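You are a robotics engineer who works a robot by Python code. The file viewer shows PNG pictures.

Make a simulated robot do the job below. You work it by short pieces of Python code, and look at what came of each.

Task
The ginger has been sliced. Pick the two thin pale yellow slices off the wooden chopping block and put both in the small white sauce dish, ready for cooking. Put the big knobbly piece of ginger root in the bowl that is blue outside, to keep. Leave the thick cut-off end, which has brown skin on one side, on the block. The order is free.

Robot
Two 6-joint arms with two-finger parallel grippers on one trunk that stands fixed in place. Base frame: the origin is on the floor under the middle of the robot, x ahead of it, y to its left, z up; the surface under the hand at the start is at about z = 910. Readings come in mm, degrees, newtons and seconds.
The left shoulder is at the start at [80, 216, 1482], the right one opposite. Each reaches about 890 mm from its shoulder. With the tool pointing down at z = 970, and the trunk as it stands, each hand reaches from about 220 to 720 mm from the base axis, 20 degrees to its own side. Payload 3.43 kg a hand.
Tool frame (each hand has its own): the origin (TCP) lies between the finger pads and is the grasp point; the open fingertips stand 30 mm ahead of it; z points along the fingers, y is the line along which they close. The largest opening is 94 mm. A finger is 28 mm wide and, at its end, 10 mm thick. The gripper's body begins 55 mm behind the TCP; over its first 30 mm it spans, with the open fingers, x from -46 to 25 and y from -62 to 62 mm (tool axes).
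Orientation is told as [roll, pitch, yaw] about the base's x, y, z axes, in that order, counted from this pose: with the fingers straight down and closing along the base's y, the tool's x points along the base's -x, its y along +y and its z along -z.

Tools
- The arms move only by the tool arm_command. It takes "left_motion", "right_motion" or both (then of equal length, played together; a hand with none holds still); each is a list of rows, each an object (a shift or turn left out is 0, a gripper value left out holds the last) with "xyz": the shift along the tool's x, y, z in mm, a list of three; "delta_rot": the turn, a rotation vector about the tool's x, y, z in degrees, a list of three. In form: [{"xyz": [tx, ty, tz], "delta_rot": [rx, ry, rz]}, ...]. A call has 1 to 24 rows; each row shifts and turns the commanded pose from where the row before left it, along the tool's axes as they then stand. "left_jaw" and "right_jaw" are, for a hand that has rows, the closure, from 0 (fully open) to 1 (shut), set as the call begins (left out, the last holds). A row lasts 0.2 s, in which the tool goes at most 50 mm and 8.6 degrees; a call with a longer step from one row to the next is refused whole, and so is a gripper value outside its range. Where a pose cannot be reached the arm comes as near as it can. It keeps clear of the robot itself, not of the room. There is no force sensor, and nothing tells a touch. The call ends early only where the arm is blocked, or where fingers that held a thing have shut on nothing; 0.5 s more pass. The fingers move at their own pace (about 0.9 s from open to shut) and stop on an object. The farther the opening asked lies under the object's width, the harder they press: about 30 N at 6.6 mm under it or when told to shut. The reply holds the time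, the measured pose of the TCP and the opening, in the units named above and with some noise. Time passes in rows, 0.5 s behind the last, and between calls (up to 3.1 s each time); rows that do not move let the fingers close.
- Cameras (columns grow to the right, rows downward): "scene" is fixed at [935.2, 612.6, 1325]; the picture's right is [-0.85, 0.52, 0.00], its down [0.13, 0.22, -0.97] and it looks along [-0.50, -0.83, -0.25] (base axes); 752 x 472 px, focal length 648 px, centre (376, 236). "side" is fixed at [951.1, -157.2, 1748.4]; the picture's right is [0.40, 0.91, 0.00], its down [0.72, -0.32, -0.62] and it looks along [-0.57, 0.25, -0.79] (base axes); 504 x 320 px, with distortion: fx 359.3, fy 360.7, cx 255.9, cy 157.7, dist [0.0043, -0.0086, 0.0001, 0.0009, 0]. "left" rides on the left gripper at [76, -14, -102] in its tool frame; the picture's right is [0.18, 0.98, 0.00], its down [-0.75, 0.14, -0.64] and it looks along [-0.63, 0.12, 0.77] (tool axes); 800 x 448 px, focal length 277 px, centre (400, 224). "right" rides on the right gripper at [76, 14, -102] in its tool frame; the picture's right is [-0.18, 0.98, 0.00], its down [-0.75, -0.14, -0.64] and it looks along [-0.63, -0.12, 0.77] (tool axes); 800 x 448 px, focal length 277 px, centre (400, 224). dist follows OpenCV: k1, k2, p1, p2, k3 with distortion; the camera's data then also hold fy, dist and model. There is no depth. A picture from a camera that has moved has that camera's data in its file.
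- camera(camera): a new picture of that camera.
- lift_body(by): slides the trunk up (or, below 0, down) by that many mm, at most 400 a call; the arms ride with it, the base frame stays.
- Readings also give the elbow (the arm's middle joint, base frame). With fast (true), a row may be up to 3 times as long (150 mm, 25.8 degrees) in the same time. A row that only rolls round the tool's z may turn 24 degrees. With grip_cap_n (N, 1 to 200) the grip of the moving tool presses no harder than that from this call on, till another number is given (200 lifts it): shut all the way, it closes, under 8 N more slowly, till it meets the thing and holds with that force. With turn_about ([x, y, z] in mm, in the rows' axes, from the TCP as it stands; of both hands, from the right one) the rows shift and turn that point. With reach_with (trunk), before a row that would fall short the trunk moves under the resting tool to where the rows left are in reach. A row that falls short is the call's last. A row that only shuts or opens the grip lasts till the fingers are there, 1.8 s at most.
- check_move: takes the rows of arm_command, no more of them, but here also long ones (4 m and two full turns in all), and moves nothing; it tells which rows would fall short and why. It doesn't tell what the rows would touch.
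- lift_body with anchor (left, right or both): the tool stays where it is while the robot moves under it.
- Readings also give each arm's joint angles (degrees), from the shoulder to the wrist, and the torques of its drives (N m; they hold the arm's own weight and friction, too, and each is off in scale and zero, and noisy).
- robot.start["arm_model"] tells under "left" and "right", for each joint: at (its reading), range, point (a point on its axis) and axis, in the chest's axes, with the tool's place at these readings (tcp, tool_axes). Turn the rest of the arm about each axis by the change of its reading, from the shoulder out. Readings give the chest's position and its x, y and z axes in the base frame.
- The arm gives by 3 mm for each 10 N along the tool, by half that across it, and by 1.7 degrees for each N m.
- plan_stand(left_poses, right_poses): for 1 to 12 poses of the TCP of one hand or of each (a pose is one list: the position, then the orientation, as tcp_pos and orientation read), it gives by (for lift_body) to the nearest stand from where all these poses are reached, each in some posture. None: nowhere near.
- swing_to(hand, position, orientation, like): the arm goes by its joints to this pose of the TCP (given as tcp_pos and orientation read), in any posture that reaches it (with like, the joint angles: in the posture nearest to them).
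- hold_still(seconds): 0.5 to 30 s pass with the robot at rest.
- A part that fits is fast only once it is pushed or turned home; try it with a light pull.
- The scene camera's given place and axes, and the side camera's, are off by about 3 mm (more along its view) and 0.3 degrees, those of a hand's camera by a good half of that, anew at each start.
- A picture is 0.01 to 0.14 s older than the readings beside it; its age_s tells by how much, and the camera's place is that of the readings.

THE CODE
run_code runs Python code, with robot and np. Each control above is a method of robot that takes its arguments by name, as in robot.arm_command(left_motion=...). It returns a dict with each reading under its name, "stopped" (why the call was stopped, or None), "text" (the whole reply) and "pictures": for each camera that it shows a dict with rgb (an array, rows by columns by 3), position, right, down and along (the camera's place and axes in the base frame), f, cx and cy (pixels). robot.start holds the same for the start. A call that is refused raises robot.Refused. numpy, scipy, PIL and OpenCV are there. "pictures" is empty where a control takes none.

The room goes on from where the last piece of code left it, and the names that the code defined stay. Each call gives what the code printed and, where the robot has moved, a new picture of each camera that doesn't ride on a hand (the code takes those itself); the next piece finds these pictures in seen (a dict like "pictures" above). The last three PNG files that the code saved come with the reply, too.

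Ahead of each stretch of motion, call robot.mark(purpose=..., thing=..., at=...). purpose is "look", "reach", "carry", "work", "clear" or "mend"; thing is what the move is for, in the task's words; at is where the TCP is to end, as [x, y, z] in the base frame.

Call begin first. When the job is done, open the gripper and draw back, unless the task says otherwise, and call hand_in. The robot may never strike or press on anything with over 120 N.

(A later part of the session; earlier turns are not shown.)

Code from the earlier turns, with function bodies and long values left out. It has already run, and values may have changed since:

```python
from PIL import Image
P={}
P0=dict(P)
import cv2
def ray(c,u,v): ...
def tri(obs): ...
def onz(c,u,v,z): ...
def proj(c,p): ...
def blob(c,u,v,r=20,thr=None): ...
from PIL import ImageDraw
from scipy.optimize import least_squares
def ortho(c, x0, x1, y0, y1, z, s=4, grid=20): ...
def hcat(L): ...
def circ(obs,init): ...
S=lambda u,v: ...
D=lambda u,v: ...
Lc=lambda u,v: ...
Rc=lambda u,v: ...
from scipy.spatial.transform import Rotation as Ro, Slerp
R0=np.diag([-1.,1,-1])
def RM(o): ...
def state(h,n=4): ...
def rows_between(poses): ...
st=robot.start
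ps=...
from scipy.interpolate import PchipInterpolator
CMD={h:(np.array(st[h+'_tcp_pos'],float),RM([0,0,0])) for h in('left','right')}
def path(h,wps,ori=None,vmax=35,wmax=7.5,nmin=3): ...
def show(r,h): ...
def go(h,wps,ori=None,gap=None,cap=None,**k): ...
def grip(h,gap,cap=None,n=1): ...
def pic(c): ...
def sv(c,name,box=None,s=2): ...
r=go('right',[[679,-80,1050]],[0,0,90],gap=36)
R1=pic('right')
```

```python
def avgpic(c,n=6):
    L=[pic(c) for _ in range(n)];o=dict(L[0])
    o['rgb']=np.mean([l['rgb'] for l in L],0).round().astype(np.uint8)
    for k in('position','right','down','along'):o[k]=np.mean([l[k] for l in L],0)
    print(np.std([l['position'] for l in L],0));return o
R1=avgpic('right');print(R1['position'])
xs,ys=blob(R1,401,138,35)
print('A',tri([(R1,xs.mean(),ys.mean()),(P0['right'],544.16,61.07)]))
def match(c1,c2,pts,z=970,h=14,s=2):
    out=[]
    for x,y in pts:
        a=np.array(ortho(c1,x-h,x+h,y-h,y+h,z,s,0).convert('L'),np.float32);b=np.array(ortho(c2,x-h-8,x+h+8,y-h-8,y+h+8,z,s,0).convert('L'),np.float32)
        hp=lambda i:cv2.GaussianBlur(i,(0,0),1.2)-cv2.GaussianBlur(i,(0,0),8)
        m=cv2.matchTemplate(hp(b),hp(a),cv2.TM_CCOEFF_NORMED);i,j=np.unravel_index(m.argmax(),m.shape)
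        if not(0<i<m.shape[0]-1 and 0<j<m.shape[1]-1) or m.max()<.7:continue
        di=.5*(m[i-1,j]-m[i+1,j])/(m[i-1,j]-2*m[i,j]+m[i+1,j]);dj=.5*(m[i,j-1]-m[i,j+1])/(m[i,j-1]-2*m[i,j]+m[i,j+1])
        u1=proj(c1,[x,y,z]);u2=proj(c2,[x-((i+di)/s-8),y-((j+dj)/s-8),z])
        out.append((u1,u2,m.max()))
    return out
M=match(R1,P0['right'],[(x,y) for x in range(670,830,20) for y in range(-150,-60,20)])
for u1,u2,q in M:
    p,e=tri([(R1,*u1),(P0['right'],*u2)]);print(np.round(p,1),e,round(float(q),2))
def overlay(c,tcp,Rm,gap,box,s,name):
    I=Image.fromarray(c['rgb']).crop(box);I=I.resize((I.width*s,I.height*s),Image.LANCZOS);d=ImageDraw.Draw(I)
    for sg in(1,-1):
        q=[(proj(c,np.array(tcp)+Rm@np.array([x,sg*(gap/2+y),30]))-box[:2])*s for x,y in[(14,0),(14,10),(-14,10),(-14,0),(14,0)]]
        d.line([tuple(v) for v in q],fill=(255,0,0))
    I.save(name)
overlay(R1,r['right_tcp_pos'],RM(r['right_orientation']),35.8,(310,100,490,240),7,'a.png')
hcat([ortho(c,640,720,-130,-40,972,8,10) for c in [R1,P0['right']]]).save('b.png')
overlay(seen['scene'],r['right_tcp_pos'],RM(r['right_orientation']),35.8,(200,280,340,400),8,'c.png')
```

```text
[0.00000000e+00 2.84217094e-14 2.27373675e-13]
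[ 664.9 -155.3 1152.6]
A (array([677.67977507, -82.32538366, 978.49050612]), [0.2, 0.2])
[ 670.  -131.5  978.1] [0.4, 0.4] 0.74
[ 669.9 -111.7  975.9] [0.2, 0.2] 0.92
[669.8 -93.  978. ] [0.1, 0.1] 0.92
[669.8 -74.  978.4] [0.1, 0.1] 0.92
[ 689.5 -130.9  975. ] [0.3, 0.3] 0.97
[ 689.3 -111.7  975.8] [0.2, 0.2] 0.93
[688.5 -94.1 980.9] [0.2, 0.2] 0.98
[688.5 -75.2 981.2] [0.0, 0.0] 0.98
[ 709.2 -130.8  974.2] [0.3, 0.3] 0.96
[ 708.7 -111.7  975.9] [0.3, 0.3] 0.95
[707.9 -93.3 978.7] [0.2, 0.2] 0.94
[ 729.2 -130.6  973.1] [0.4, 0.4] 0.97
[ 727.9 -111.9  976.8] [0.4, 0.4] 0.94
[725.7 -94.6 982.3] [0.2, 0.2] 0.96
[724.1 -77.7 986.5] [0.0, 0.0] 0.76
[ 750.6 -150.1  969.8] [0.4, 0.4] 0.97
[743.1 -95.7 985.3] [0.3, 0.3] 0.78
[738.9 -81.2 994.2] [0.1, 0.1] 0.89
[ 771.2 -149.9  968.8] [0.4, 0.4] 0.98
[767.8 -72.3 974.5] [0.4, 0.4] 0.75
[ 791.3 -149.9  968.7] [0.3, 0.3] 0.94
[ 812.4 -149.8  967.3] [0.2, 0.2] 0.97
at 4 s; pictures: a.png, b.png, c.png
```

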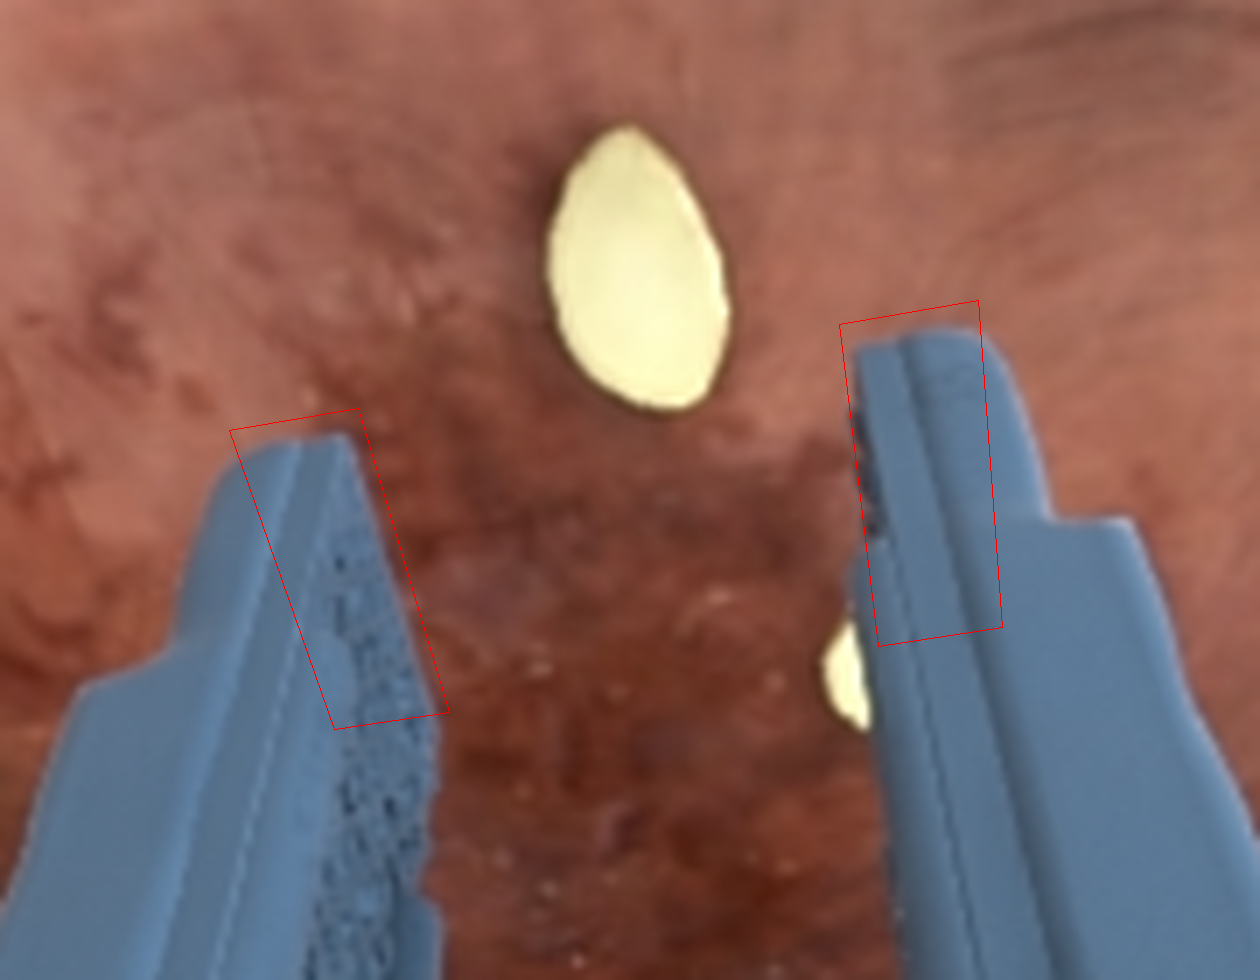

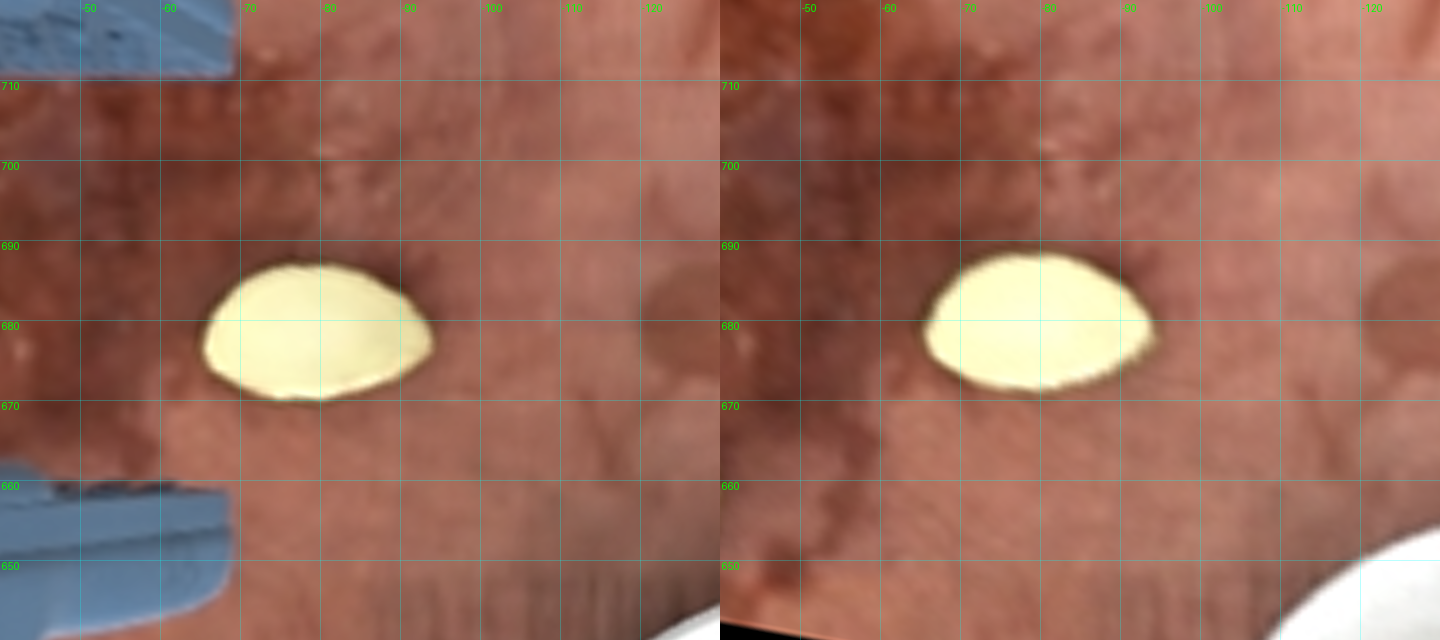

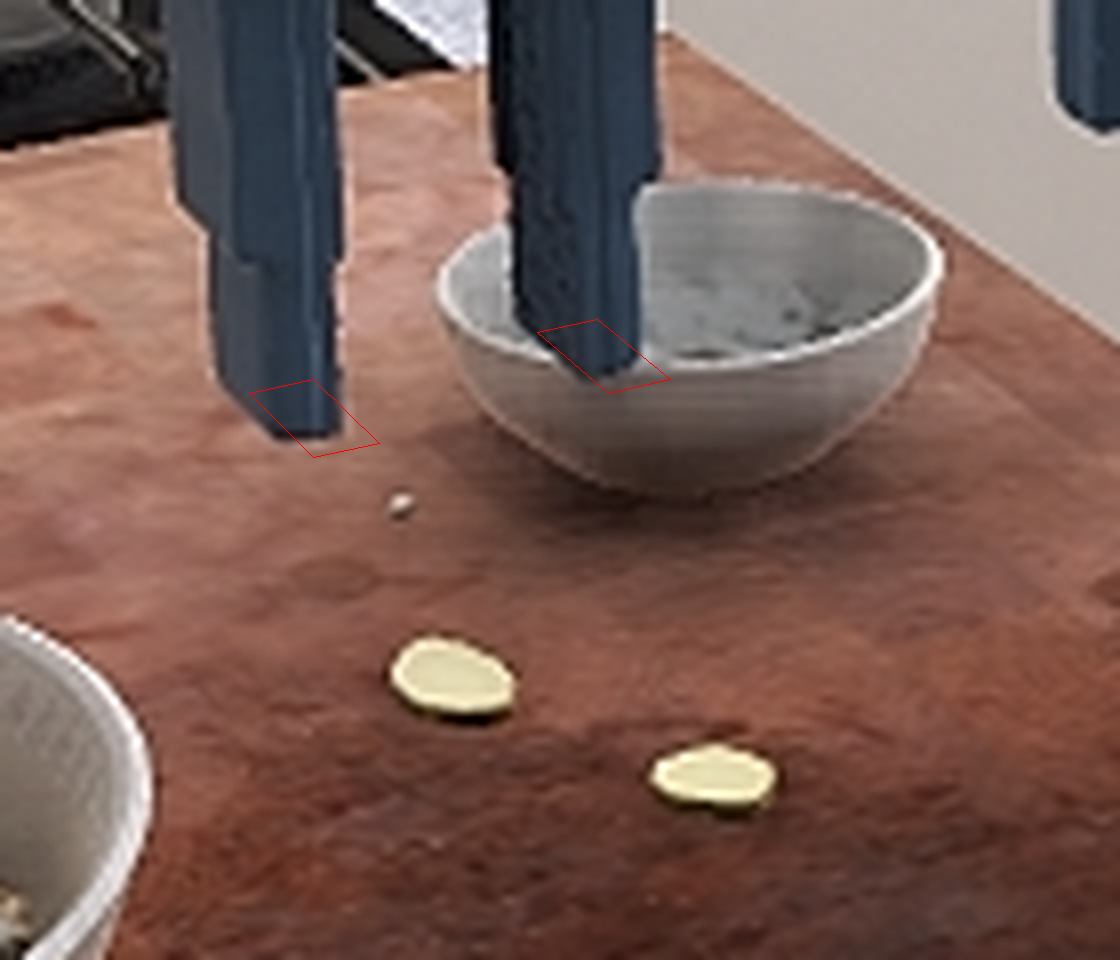

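```python
views={'R0':(P0['right'],'right'),'R1':(R1,'right'),'L0':(P0['left'],'left'),'S':(P0['scene'],'scene'),'D':(P0['side'],'side')}
def onboard(x,y):
    for cx,cy,rr in[(610,-150,70),(601,185,95),(660,98,55),(690,64,45),(679,-80,30),(659,-30,27),(805,25,125)]:
        if np.hypot(x-cx,y-cy)<rr:return False
    return True
G=[(x,y) for x in range(560,905,16) for y in range(-250,235,16) if onboard(x,y)]
def inview(c,x,y):
    u=proj(c,[[x+a,y+b,970] for a in(-16,16) for b in(-16,16)]);H,W=c['rgb'].shape[:2]
    return (u>0).all() and (u[:,0]<W).all() and (u[:,1]<H).all()
MT={}
def addpair(a,b):
    c1,c2=views[a][0],views[b][0]
    m=[t for t in match(c1,c2,[g for g in G if inview(c1,*g) and inview(c2,*g)]) if t[2]>.78]
    if len(m)>3:
        d=np.array([onz(c1,*t[0],970)-onz(c2,*t[1],970) for t in m]);ok=np.linalg.norm(d-np.median(d,0),axis=1)<3.5
        MT[a,b]=[t for t,o in zip(m,ok) if o];print(a,b,len(m),ok.sum(),np.round(np.median(d,0),1))
for a,b in[('R1','R0'),('L0','R0'),('L0','R1'),('S','R0'),('S','R1'),('D','R0'),('D','R1'),('D','L0'),('S','L0'),('S','D')]:addpair(a,b)
def adj(c,e):
    B=np.stack([c['right'],c['down'],c['along']],1);o=dict(c);o['position']=c['position']+B@e[:3]
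    B2=B@Ro.from_rotvec(e[3:],degrees=True).as_matrix();o['right'],o['down'],o['along']=B2.T;return o
known=[]
tp=np.array(r['right_tcp_pos'])+[0,0,-30]
known.append(('S',tp,proj(P0['scene'],tp)+[-4.2,-1.3],0.8))
def ba():
    cams=['right','left','scene','side'];vn=list(views)
    def unpack(x):
        E={c:x[1+6*i:7+6*i] for i,c in enumerate(cams)}
        return {v:adj(views[v][0],E[views[v][1]]+x[25+6*i:31+6*i]) for i,v in enumerate(vn)},E
    def res(x):
        C,E=unpack(x);o=[]
        for c in cams:o+=list(E[c]/(np.array([1.2,1.2,1.7,.15,.15,.15]) if c in('left','right') else np.array([2.5,2.5,4,.25,.25,.25])))
        for i,v in enumerate(vn):o+=list(x[25+6*i:31+6*i]/np.array([.25]*3+[.07]*3))
        for (a,b),m in MT.items():
            sg=.5 if a[0] in'RL' and b[0] in 'RL' else 1.2
            for u1,u2,q in m:o+=list((onz(C[a],*u1,x[0])-onz(C[b],*u2,x[0]))[:2]/sg)
        for v,p,u,sg in known:o+=list((proj(C[v],p)-u)/sg)
        return np.array(o)
    s=least_squares(res,np.r_[970,np.zeros(24+6*len(vn))],loss='soft_l1',f_scale=2,max_nfev=25)
    C,E=unpack(s.x);print('z',s.x[0],'+-',np.sqrt(np.linalg.inv(s.jac.T@s.jac)[0,0]),'rms',s.fun.std());print({k:np.round(v,2) for k,v in E.items()});return C,E,s.x[0]
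C,E,zb=ba()
print('A',tri([(C['R1'],xs.mean(),ys.mean()),(C['R0'],544.16,61.07),(C['S'],256.47,364.6),(C['D'],237.72,277.34),(C['L0'],67.5,16.87)]))
print('B',tri([(C['R0'],609.58,21.3),(C['S'],289.41,376.85),(C['D'],254.81,260.41)]))
```

```text
R1 R0 27 27 [-0.9  0.2  0. ]
L0 R0 59 59 [-4.2  1.9  0. ]
L0 R1 27 27 [-3.4  2.   0. ]
S R0 64 64 [ 2.8 -2.8  0. ]
S R1 31 31 [ 3.3 -2.1  0. ]
D R0 48 48 [-0.7 -0.6  0. ]
D R1 33 33 [ 1.2 -1.   0. ]
D L0 60 60 [ 2.  -2.2  0. ]
S D 38 38 [ 2.5 -1.6  0. ]
z 968.8417211858259 +- 0.852460478320121 rms 0.32923076350482544
{'right': array([-0.64, -1.12,  1.03,  0.05,  0.02,  0.04]), 'left': array([-1.45,  1.78,  1.34,  0.12,  0.06, -0.14]), 'scene': array([ 2.04,  0.25,  6.7 , -0.13,  0.04,  0.04]), 'side': array([ 1.03,  0.55, -2.62,  0.07, -0.03,  0.06])}
A (array([678.4836307 , -80.29508851, 971.67590458]), [0.5, 0.2, 0.4, 0.6, 0.1])
B (array([658.01059308, -30.02877555, 971.70846897]), [0.2, 0.0, 0.2])
at 4 s; pictures: none, as the robot has not moved
```

```python
robot.mark(purpose='reach',thing='thin pale yellow ginger slice (the longer one)',at=[678.5,-79.5,998.5])
r=go('right',[[678.5,-79.5,998.3]],vmax=14)
R2=pic('right');sv(R2,'r.png',(300,100,500,260),6)
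sv(pic('scene'),'s.png',(200,300,340,400),8)
```

```text
t 5.5 stopped None cmd [678.5 -79.5 998.3] pos [678.5, -78.8, 1005.4] [0.3, 0.0, 89.5] gap 35.5 
 q [-12.9, 51.4, 0.0, 31.7, 0.2, -83.4, -76.8] tau [0.77, 15.38, -0.01, 4.0, -1.28, 0.44, 0.37] chest [-2.0, 1.0, 1481.8]
at 6 s; pictures: scene, side, r.png, s.png
```

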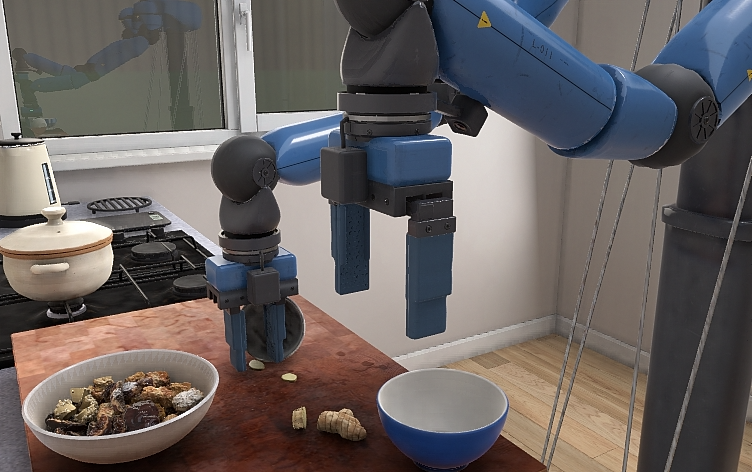

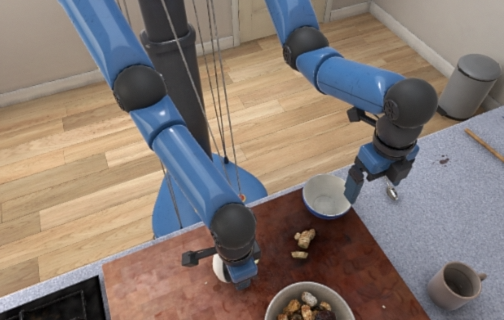

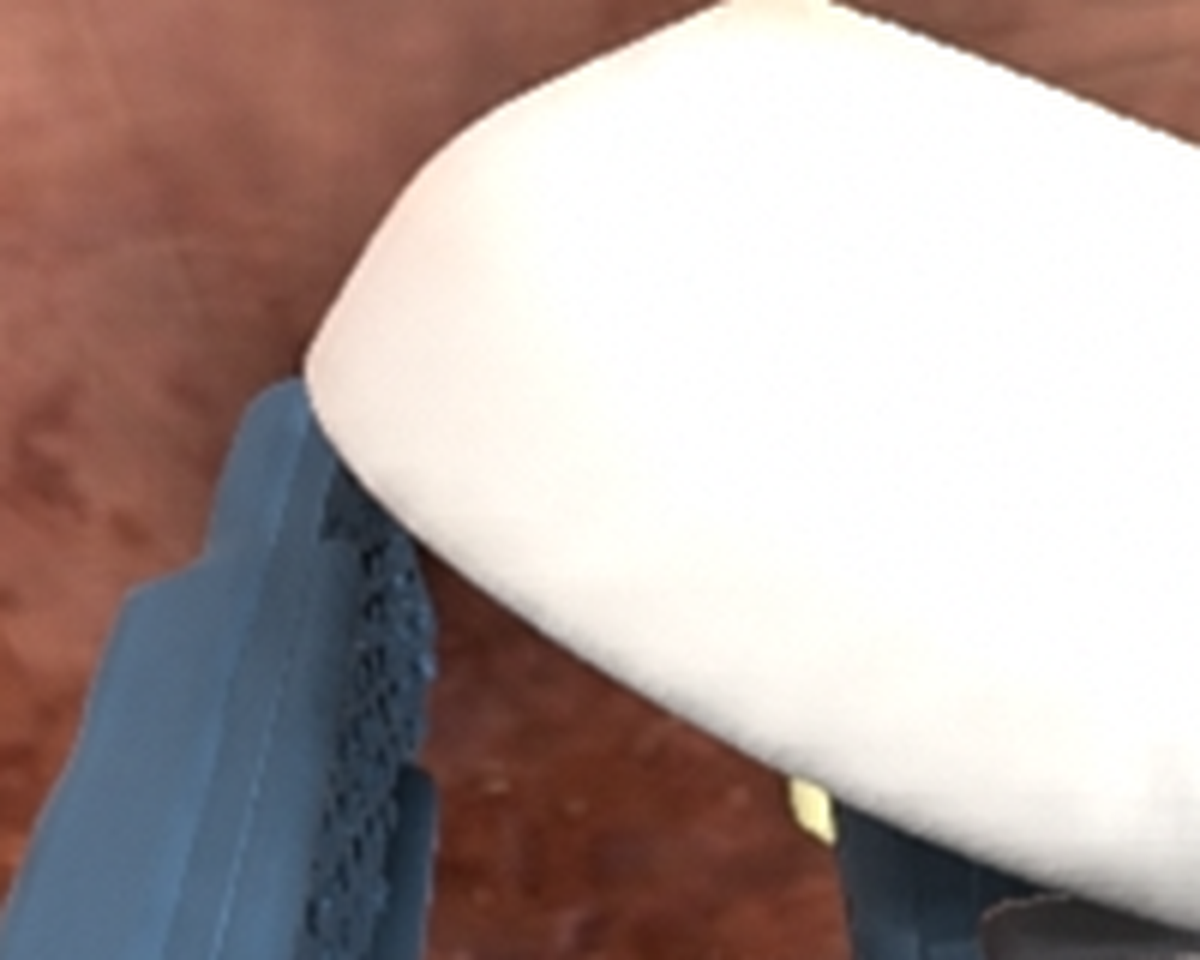

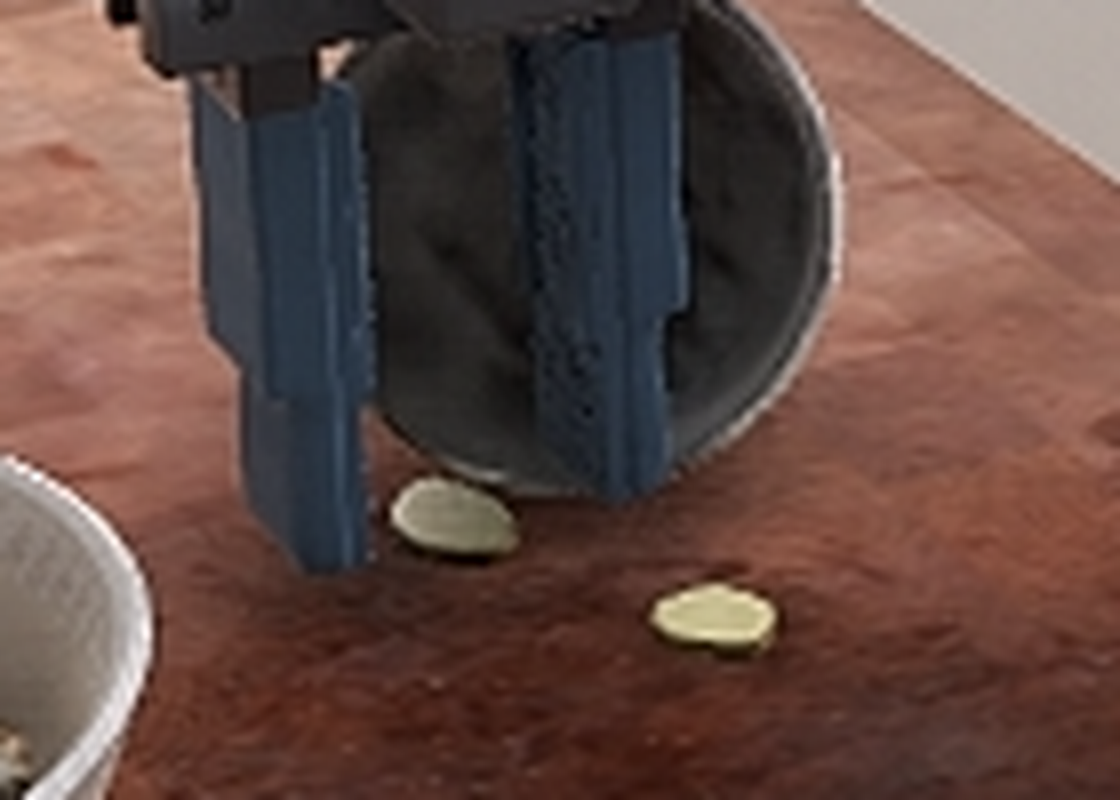

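```python
print(r['text'])
keep=CMD['right'];CMD['right']=(np.array([679,-80,1050.]),keep[1]);print(path('right',[[678.5,-79.5,998.3]],vmax=14)[0]);CMD['right']=keep
R2=avgpic('right',3);S2=avgpic('scene',4);D2=avgpic('side',4);L2=avgpic('left',3)
sv(R2,'r.png');sv(L2,'l.png',(0,0,300,168),5)
hcat([Image.fromarray(S2['rgb']).crop((190,230,330,400)).resize((840,1020),Image.LANCZOS),Image.fromarray(D2['rgb']).crop((170,200,280,320)).resize((880,960),Image.LANCZOS)]).save('s.png')
```

```text
t: 5.5
left_tcp_pos: [680.4, 217.4, 1171.4]
left_orientation: [0.0, -0.1, 0.0]
left_finger_gap: 94.1
left_joint angles: [0.0, 49.3, 0.0, 65.8, 0.0, -115.1, 0.0]
left_joint torques: [-0.56, 25.17, 0.51, 9.17, -0.02, 0.07, 0.03]
left_elbow: [382.0, 215.3, 1274.5]
right_tcp_pos: [678.5, -78.8, 1005.4]
right_orientation: [0.3, 0.0, 89.5]
right_finger_gap: 35.5
right_joint angles: [-12.9, 51.4, 0.0, 31.7, 0.2, -83.4, -76.8]
right_joint torques: [0.77, 15.38, -0.01, 4.0, -1.28, 0.44, 0.37]
right_elbow: [376.4, -148.9, 1284.3]
right joints allow a turn about the tool's z of: [250.0, -90.0]
trunk travel left (down, up): [-814.0, 26.0]
chest position: [-2.0, 1.0, 1481.8]
chest axes: [[1.0, 0.0001, 0.0014], [-0.0001, 1.0, -0.0008], [-0.0014, 0.0008, 1.0]]
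[{'xyz': [-0.020833333333328593, 0.020833333333371232, 2.154166666666697], 'delta_rot': [0.0, 0.0, 0.0]}, {'xyz': [-0.062499999999999986, 0.06250000000000001, 6.462500000000091], 'delta_rot': [0.0, 0.0, 0.0]}, {'xyz': [-0.10416666666667138, 0.1041666666666288, 10.770833333333258], 'delta_rot': [0.0, 0.0, 0.0]}, {'xyz': [-0.12499999999999997, 0.12500000000000003, 12.924999999999955], 'delta_rot': [0.0, 0.0, 0.0]}, {'xyz': [-0.10416666666667138, 0.1041666666666288, 10.770833333333371], 'delta_rot': [0.0, 0.0, 0.0]}, {'xyz': [-0.062499999999999986, 0.06250000000000001, 6.462499999999977], 'delta_rot': [0.0, 0.0, 0.0]}, {'xyz': [-0.020833333333328593, 0.020833333333371232, 2.154166666666697], 'delta_rot': [0.0, 0.0, 0.0]}]
[0. 0. 0.]
[0. 0. 0.]
[0. 0. 0.]
[0. 0. 0.]
at 6 s; pictures: r.png, l.png, s.png
```

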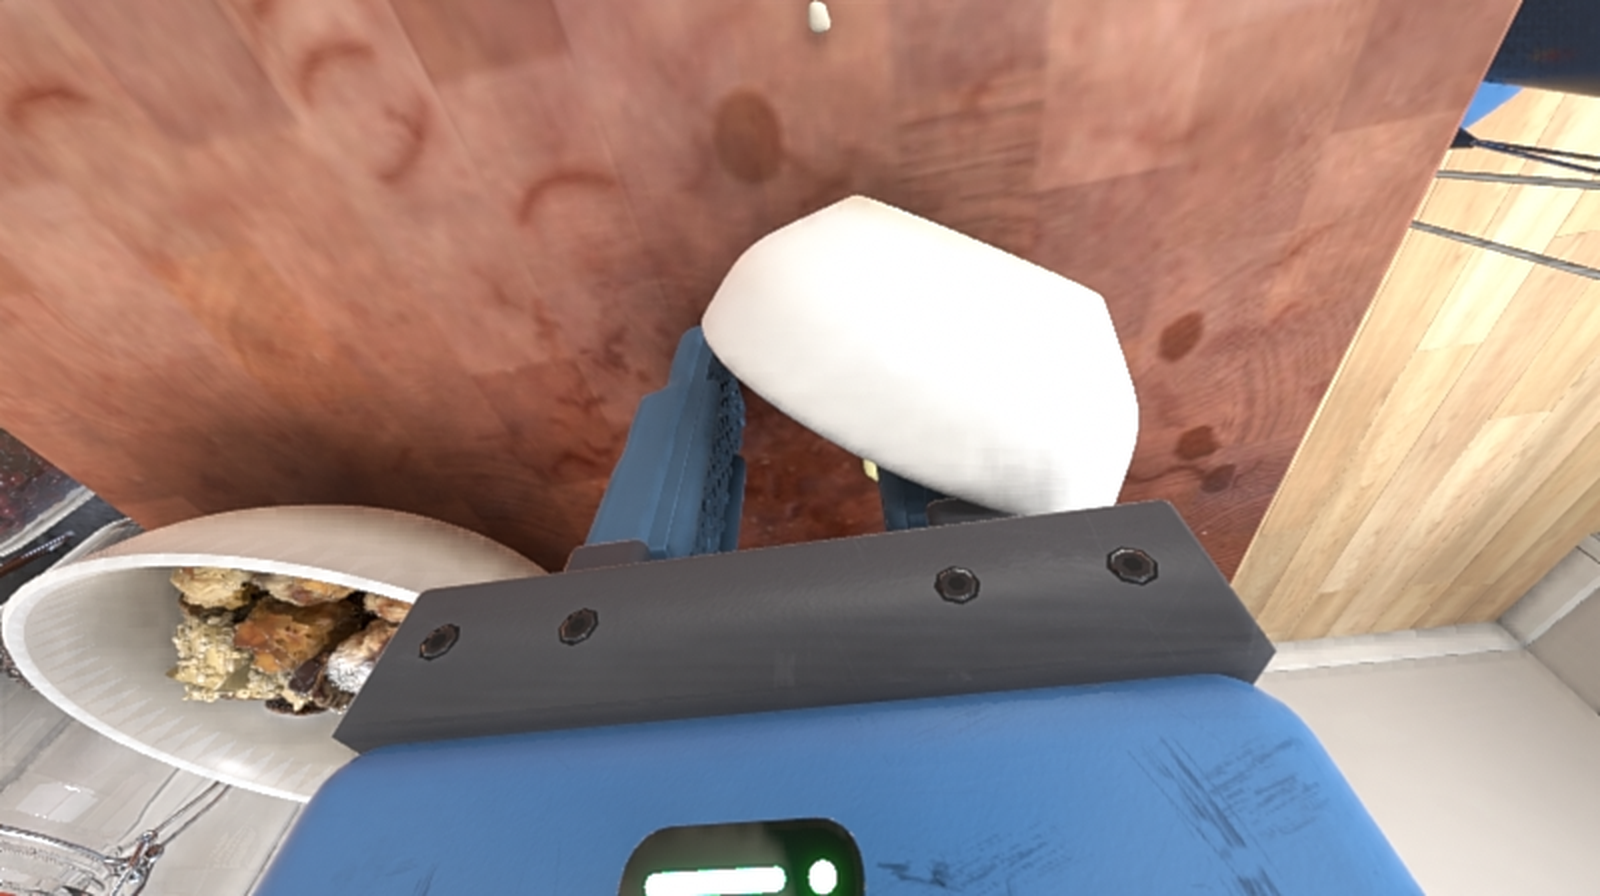

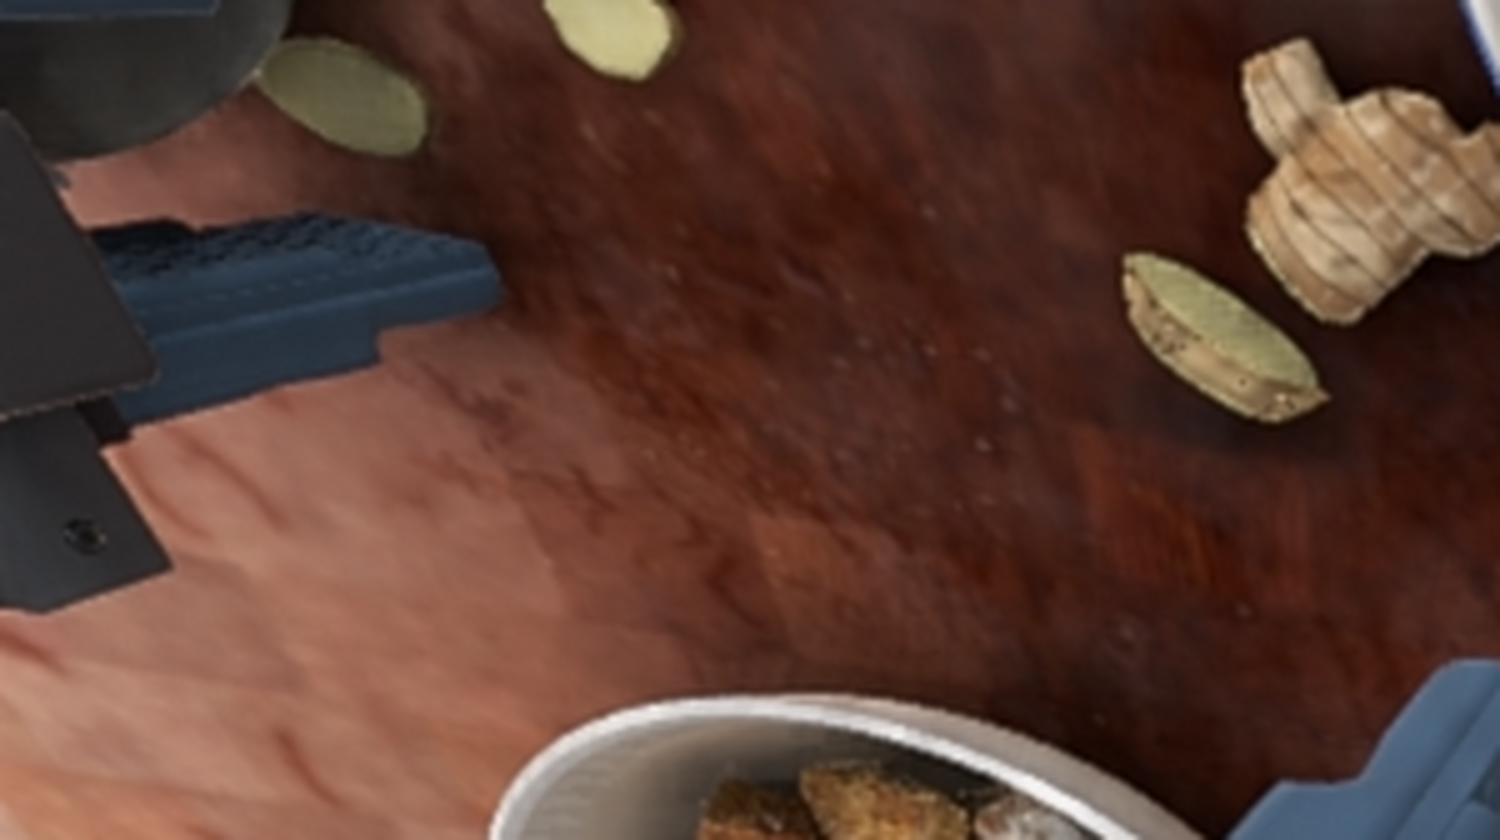

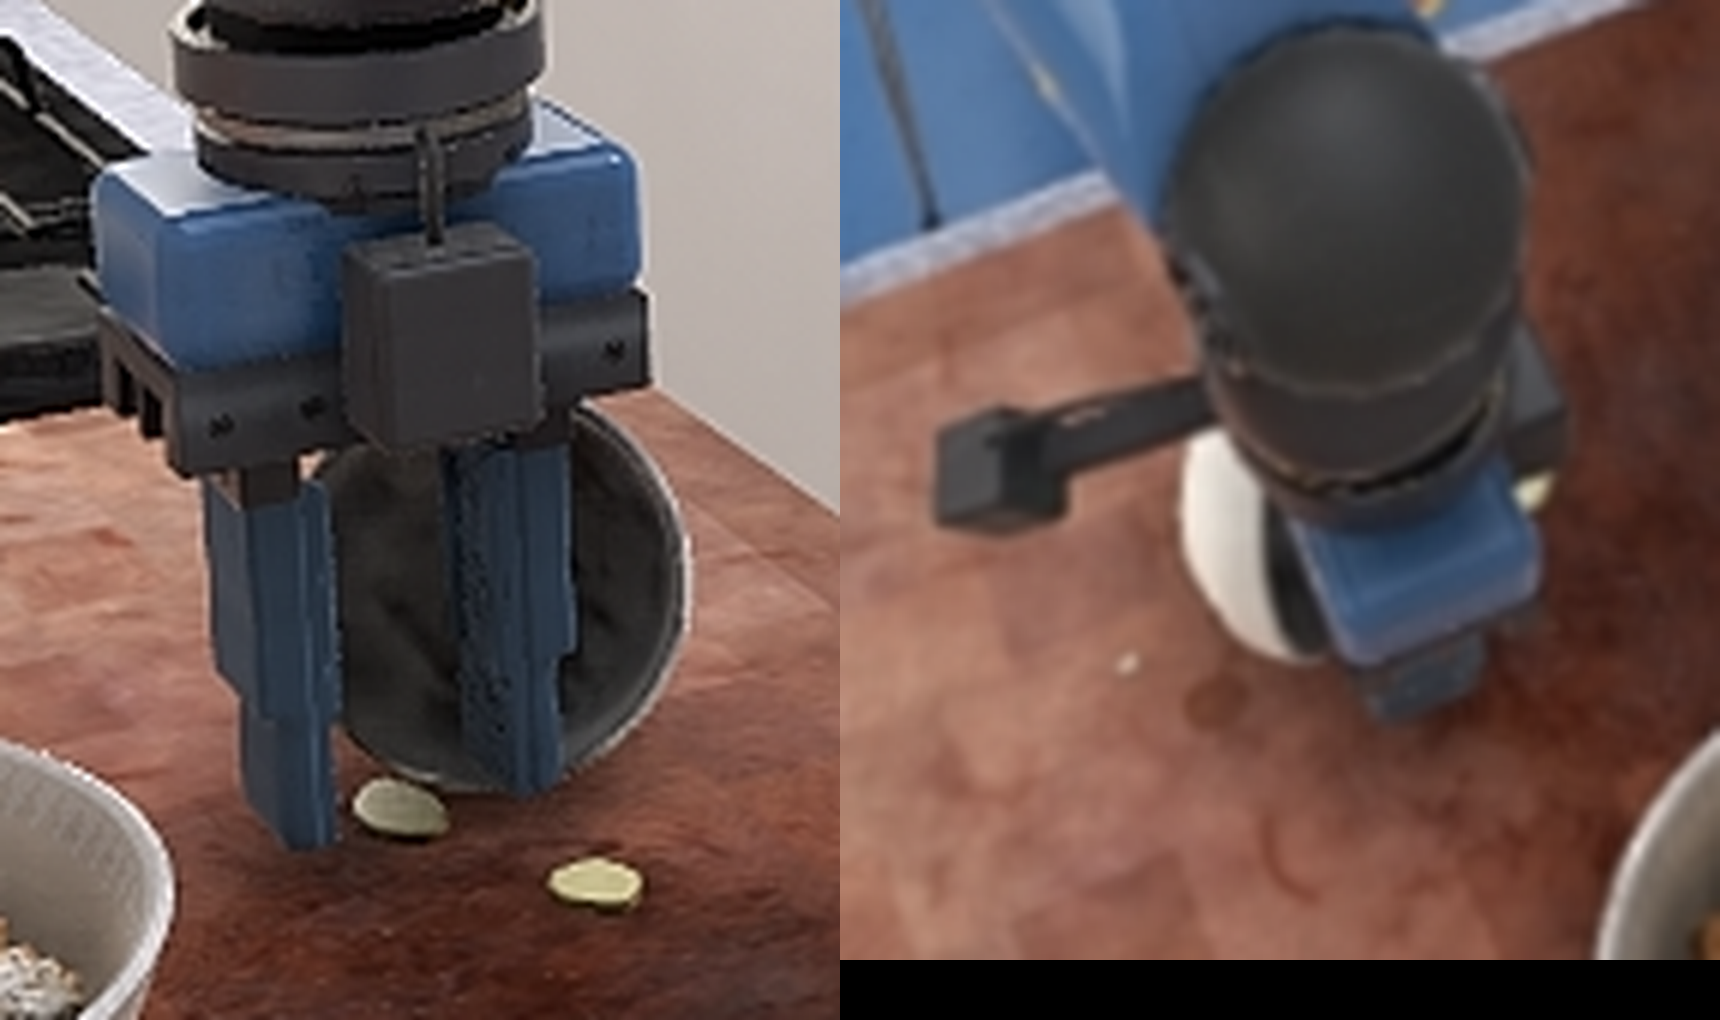

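```python
aS=adj(S2,E['scene']);aD=adj(D2,E['side']);aR=adj(R2,E['right']);aL=adj(L2,E['left'])
# original dish with corrected cameras
P={'scene':C['S'],'side':C['D'],'left':C['L0'],'right':C['R0']}
dish0=circ([S(172,184),S(489,165),S(340,113),S(320,231),S(220,220),S(440,208),S(240,127),D(332,575),D(210,697),D(225,473),D(130,668),D(300,660),Rc(925,95),Rc(830,10),Rc(1045,5),Rc(860,62),Rc(1000,62)]+[(C['R1'],u/2,v/2) for u,v in[(873,10),(900,105),(950,157),(1030,177),(1120,149),(1200,82),(1255,8)]],[610,-150,1000,48]);print('dish0',dish0)
bowl0=circ([S(783,605),S(1445,620),S(1110,438),S(1130,768),S(900,718),S(1350,722),S(900,477),S(1320,482),D(856,185),D(975,84),D(1020,338),D(900,280),Lc(765,147),Lc(592,5),Lc(925,5),Lc(660,108),Lc(870,95)],[560,180,1050,75]);print('bowl',bowl0)
obs=[(aS,190+u/6,230+v/6) for u,v in[(693,570),(680,500),(640,438),(590,403),(682,650),(642,715),(590,762),(480,793),(410,780),(350,740),(312,475),(340,447)]]
obs+=[(aD,170+(u-840)/8,200+v/8) for u,v in[(1272,495),(1263,540),(1275,610),(1305,657)]]
obs+=[(aL,u/5,v/5) for u,v in[(60,162),(150,142),(230,97),(282,40)]]
obs+=[(aR,u/2,v/2) for u,v in[(703,325),(740,380),(800,422),(870,460),(940,490),(1020,514)]]
def nrm(az,el):az,el=np.radians([az,el]);return np.array([np.cos(az)*np.cos(el),np.sin(az)*np.cos(el),np.sin(el)])
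def ring(c,n,rr,N=720):
    a=np.cross(n,[0,0,1.]);a=a/np.linalg.norm(a) if np.linalg.norm(a)>1e-6 else np.array([1.,0,0]);b=np.cross(n,a);t=np.linspace(0,2*np.pi,N)[:,None];return c+rr*(a*np.cos(t)+b*np.sin(t))
def res(p):
    Q=ring(p[:3],nrm(p[3],p[4]),p[5],2000);o=[]
    for c,u,v in obs:
        q,d=ray(c,u,v);o.append(np.linalg.norm(np.cross(Q-q,d),axis=1).min())
    return o
s=least_squares(res,[655,-95,1012,65,-5,42],diff_step=1e-4);print(np.round(s.x,1),np.round(s.fun,1))
Q=ring(s.x[:3],nrm(*s.x[3:5]),s.x[5]);print('top',Q[Q[:,2].argmax()],'bot',Q[Q[:,2].argmin()],'xmax',Q[Q[:,0].argmax()],'xmin',Q[Q[:,0].argmin()])
o,d1=ray(aR,855/2,196/2);o,d2=ray(aR,1103/2,296/2);n=np.cross(d1,d2);n/=np.linalg.norm(n);print('base normal',n,'depth',(s.x[:3]-o)@n,'base dia',np.linalg.norm(d1-d2)*np.linalg.norm(s.x[:3]-n*((s.x[:3]-o)@n)-o))
```

```text
dish0 (array([ 608.74071682, -149.51512737,  999.15475419,   42.23841759]), array([-0.6,  0.5,  0.4,  0.2, -0.1,  0. ,  0.7,  0.5,  0.6,  0.1, -0.2,
        2.4, -0.6,  0.2, -0.2, -1. , -1.2, -0.3,  0.1, -0. , -0.1, -0.2,
       -0.6, -0.3]))
bowl (array([ 600.88682092,  184.91030097, 1029.65445138,   59.23482405]), array([ 0.8,  0.5,  1.1,  0.6,  0.5, -1.2, -2.4,  1.5,  0.9, -1.3,  0.8,
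       -1.4,  0.1, -0.4,  0.2,  0.7, -0.9]))
[ 655.4  -85.9 1012.9   58.4   13.8   42. ] [0.3 0.6 0.9 0.4 0.5 1.1 0.4 0.5 0.9 0.5 0.2 0.9 1.6 0.6 0.  0.8 0.3 0.1
 0.2 0.1 1.  0.1 0.2 0.2 0.1 0. ]
top [ 650.06472676  -94.39122571 1053.68743382] bot [660.54024555 -77.38976137 972.09584336] xmax [ 691.51939534 -106.46977797 1006.8532968 ] xmin [ 619.2416683   -65.35668908 1018.75363346]
base normal [0.50891055 0.8326472  0.21842319] depth 30.58103636807819 base dia 47.00610013437358
at 6 s; pictures: none, as the robot has not moved
```

```python
robot.mark(purpose='mend',thing='small white sauce dish',at=[673,-89,1046])
A=CMD['right'][1]
zs=np.r_[998.3,1000.5,1003,1005.4,1007,1008.5,1010,1011.5,1013,1014.5,1016,1017.5,1019,1020.5,1022,1023.5,1025,1026.5,1028,1030,1033,1038,1043,1046]
fr=np.clip((zs-1005.4)/(1028-1005.4),0,1)
ps=[(np.array([678.5-5.5*f,-79.5-9.5*f,z]),A) for z,f in zip(zs,fr)]
rows=rows_between(ps);print(robot.check_move(right_motion=rows)['text'])
r=robot.arm_command(right_motion=rows);CMD['right']=ps[-1];show(r,'right');print(r['text'])
R3=pic('right');sv(R3,'r.png');S3=pic('scene');sv(S3,'s.png',(190,260,350,400),7)
```

```text
every row is in reach
t 10.7 stopped None cmd [ 673.  -89. 1046.] pos [673.9, -89.0, 1046.2] [0.1, 0.0, 89.8] gap 35.5 
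 q [-12.1, 46.0, 0.0, 49.7, 0.0, -95.8, -77.7] tau [-0.97, 22.41, 0.16, 8.13, -0.49, 0.08, 0.46] chest [0.9, -0.3, 1483.0]
t: 10.7
left_tcp_pos: [683.2, 216.1, 1170.9]
left_orientation: [0.0, 0.0, 0.0]
left_finger_gap: 94.1
left_joint angles: [0.0, 49.4, 0.0, 65.8, 0.0, -115.2, 0.0]
left_joint torques: [-0.6, 25.32, 0.88, 9.58, -0.03, 0.12, -0.06]
left_elbow: [382.0, 215.3, 1274.5]
right_tcp_pos: [673.9, -89.0, 1046.2]
right_orientation: [0.1, 0.0, 89.8]
right_finger_gap: 35.5
right_joint angles: [-12.1, 46.0, 0.0, 49.7, 0.0, -95.8, -77.7]
right_joint torques: [-0.97, 22.41, 0.16, 8.13, -0.49, 0.08, 0.46]
right_elbow: [360.8, -154.5, 1257.6]
right joints allow a turn about the tool's z of: [250.0, -90.0]
trunk travel left (down, up): [-814.0, 26.0]
chest position: [0.9, -0.3, 1483.0]
chest axes: [[1.0, 0.0, -0.0003], [0.0, 1.0, 0.0], [0.0003, 0.0, 1.0]]
at 11 s; pictures: scene, side, r.png, s.png
```

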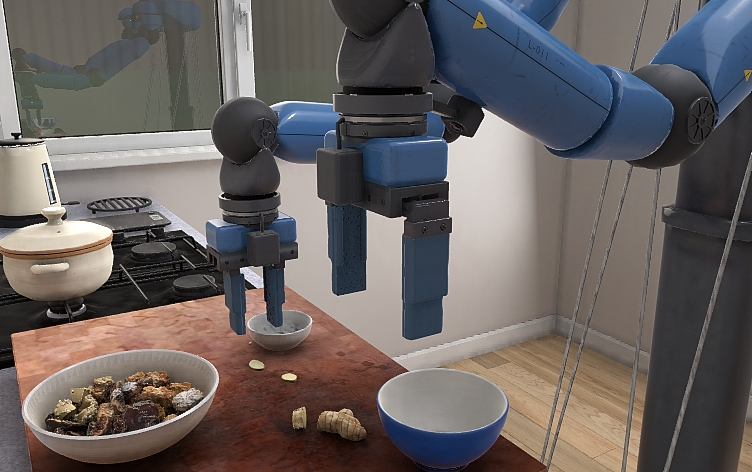

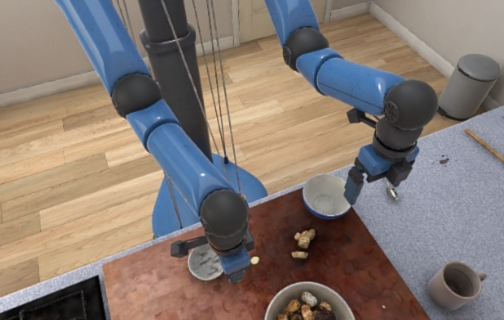

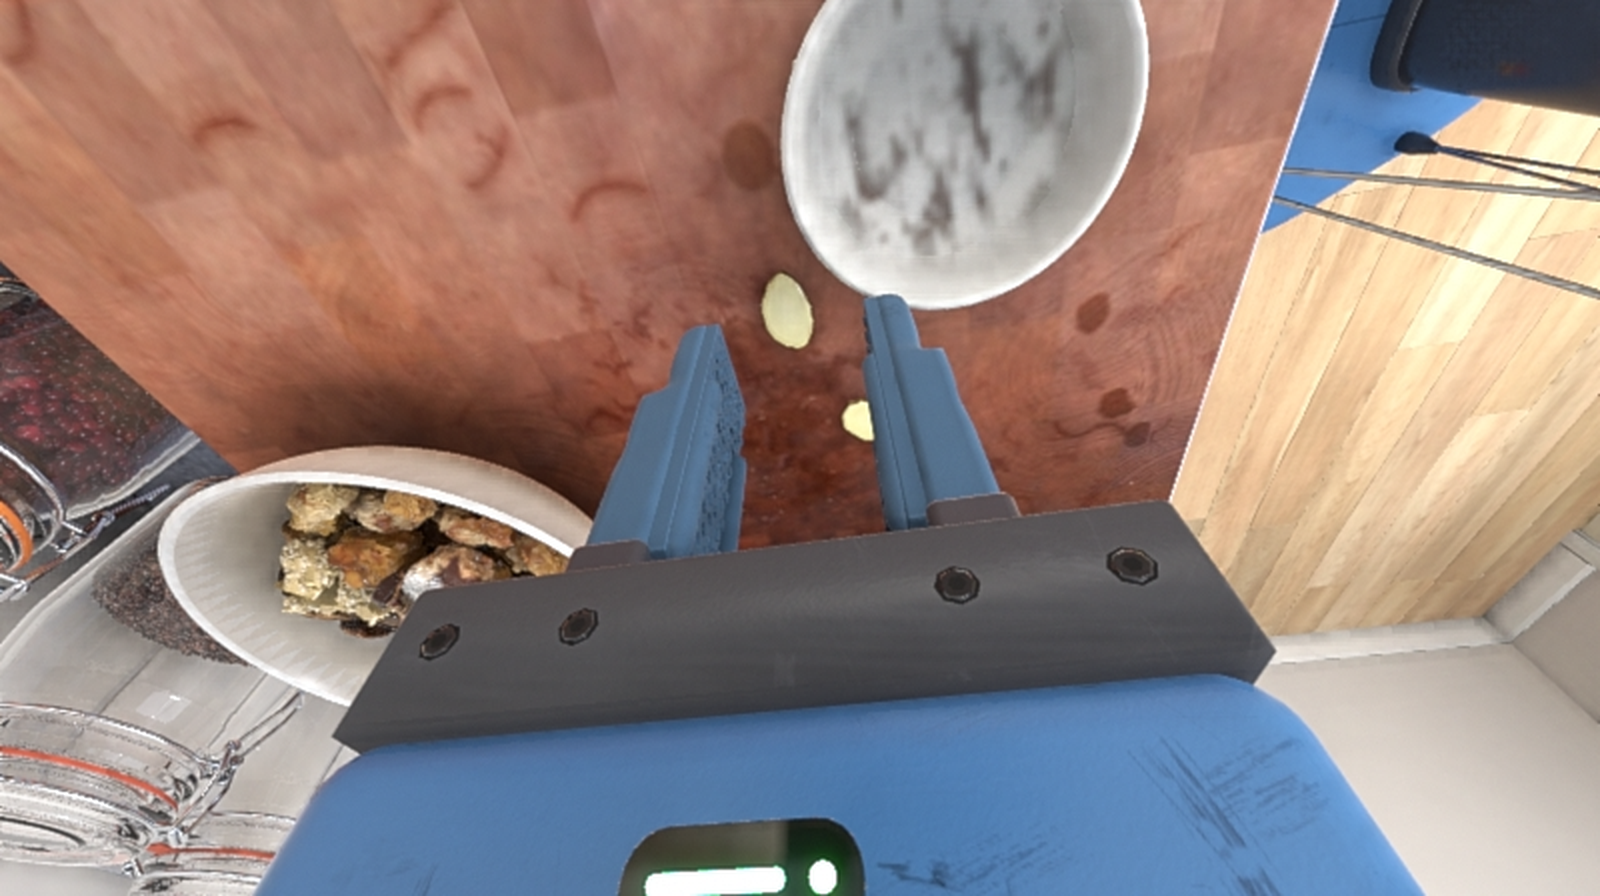

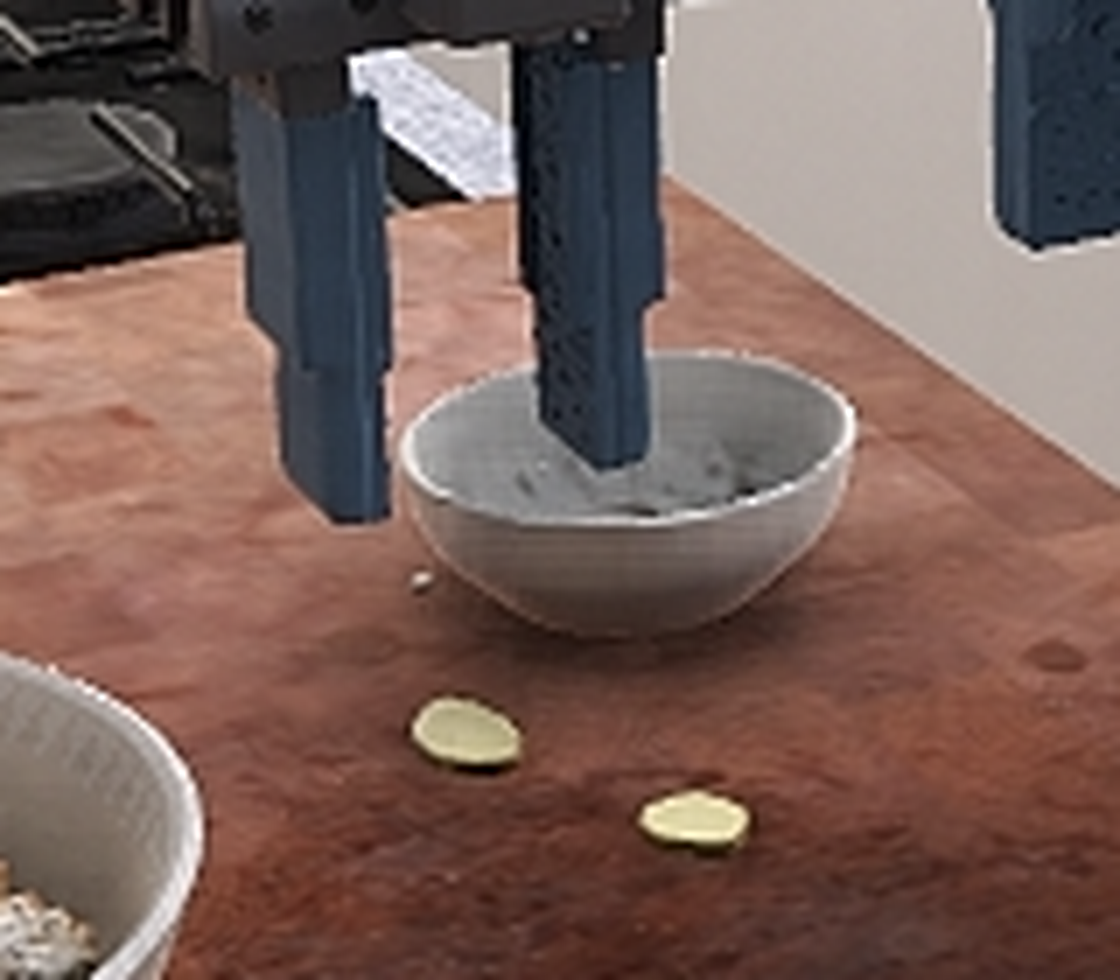

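```python
aR3=adj(R3,E['right']);aS3=adj(S3,E['scene'])
dish1=circ([(aR3,u/2,v/2) for u,v in[(781,140),(790,75),(820,8),(800,228),(845,284),(935,309),(1020,286),(1090,226),(1135,140),(1149,60)]]+[(aS3,190+u/7,260+v/7) for u,v in[(400,460),(857,420),(700,351),(580,527),(480,382),(780,497)]],[630,-128,1000,42]);print(dish1,np.linalg.norm(dish1[0][:2]-dish0[0][:2]))
xs,ys=blob(aR3,394,156,25);print('A',onz(aR3,xs.mean(),ys.mean(),971.7))
d0=dish0[0];d1=dish1[0]
hcat([ortho(C['R1'],d0[0]-50,d0[0]+50,d0[1]-50,d0[1]+50,974,7,10),ortho(aR3,d1[0]-50,d1[0]+50,d1[1]-50,d1[1]+50,974,7,10)]).save('a.png')
```

```text
(array([ 626.89311445, -128.01759733,  998.86777072,   42.30468737]), array([ 0.1,  0.2,  0.1,  0.1,  0.4, -0.3, -0. , -0.2, -0.6, -0.1, -0.5,
        0.1,  1. ,  0. , -0.6,  0.4])) 28.1363348193998
A [678.73839715 -80.63684824 971.7       ]
at 11 s; pictures: a.png
```

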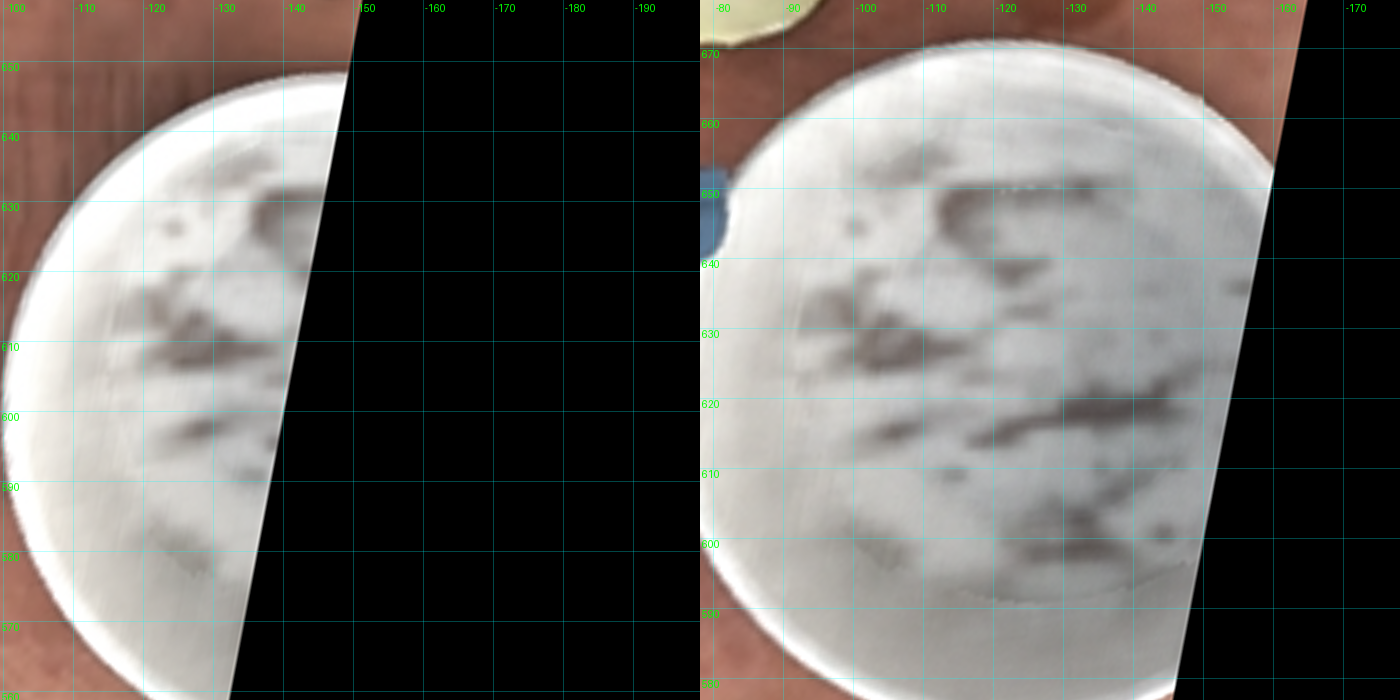

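```python
robot.mark(purpose='reach',thing='thin pale yellow ginger slice (the longer one)',at=[679.3,-74.8,999])
r=go('right',[[679,-75.5,1036],[679.2,-74.8,1026],[679.2,-74.8,1008]],[0,0,80],gap=27,vmax=8)
R4=pic('right');sv(R4,'r.png',(280,40,600,260),5);S4=pic('scene');sv(S4,'s.png',(190,280,350,400),7)
```

```text
t 12.9 stopped None cmd [ 679.2  -74.8 1008. ] pos [679.4, -73.6, 1006.9] [-0.1, 0.1, 79.9] gap 26.5 
 q [-13.3, 50.3, 0.0, 34.5, 0.0, -84.7, -66.6] tau [-0.96, 22.4, 0.04, 8.1, -0.48, 0.05, 0.42] chest [0.9, -0.3, 1483.0]
at 13 s; pictures: scene, side, r.png, s.png
```

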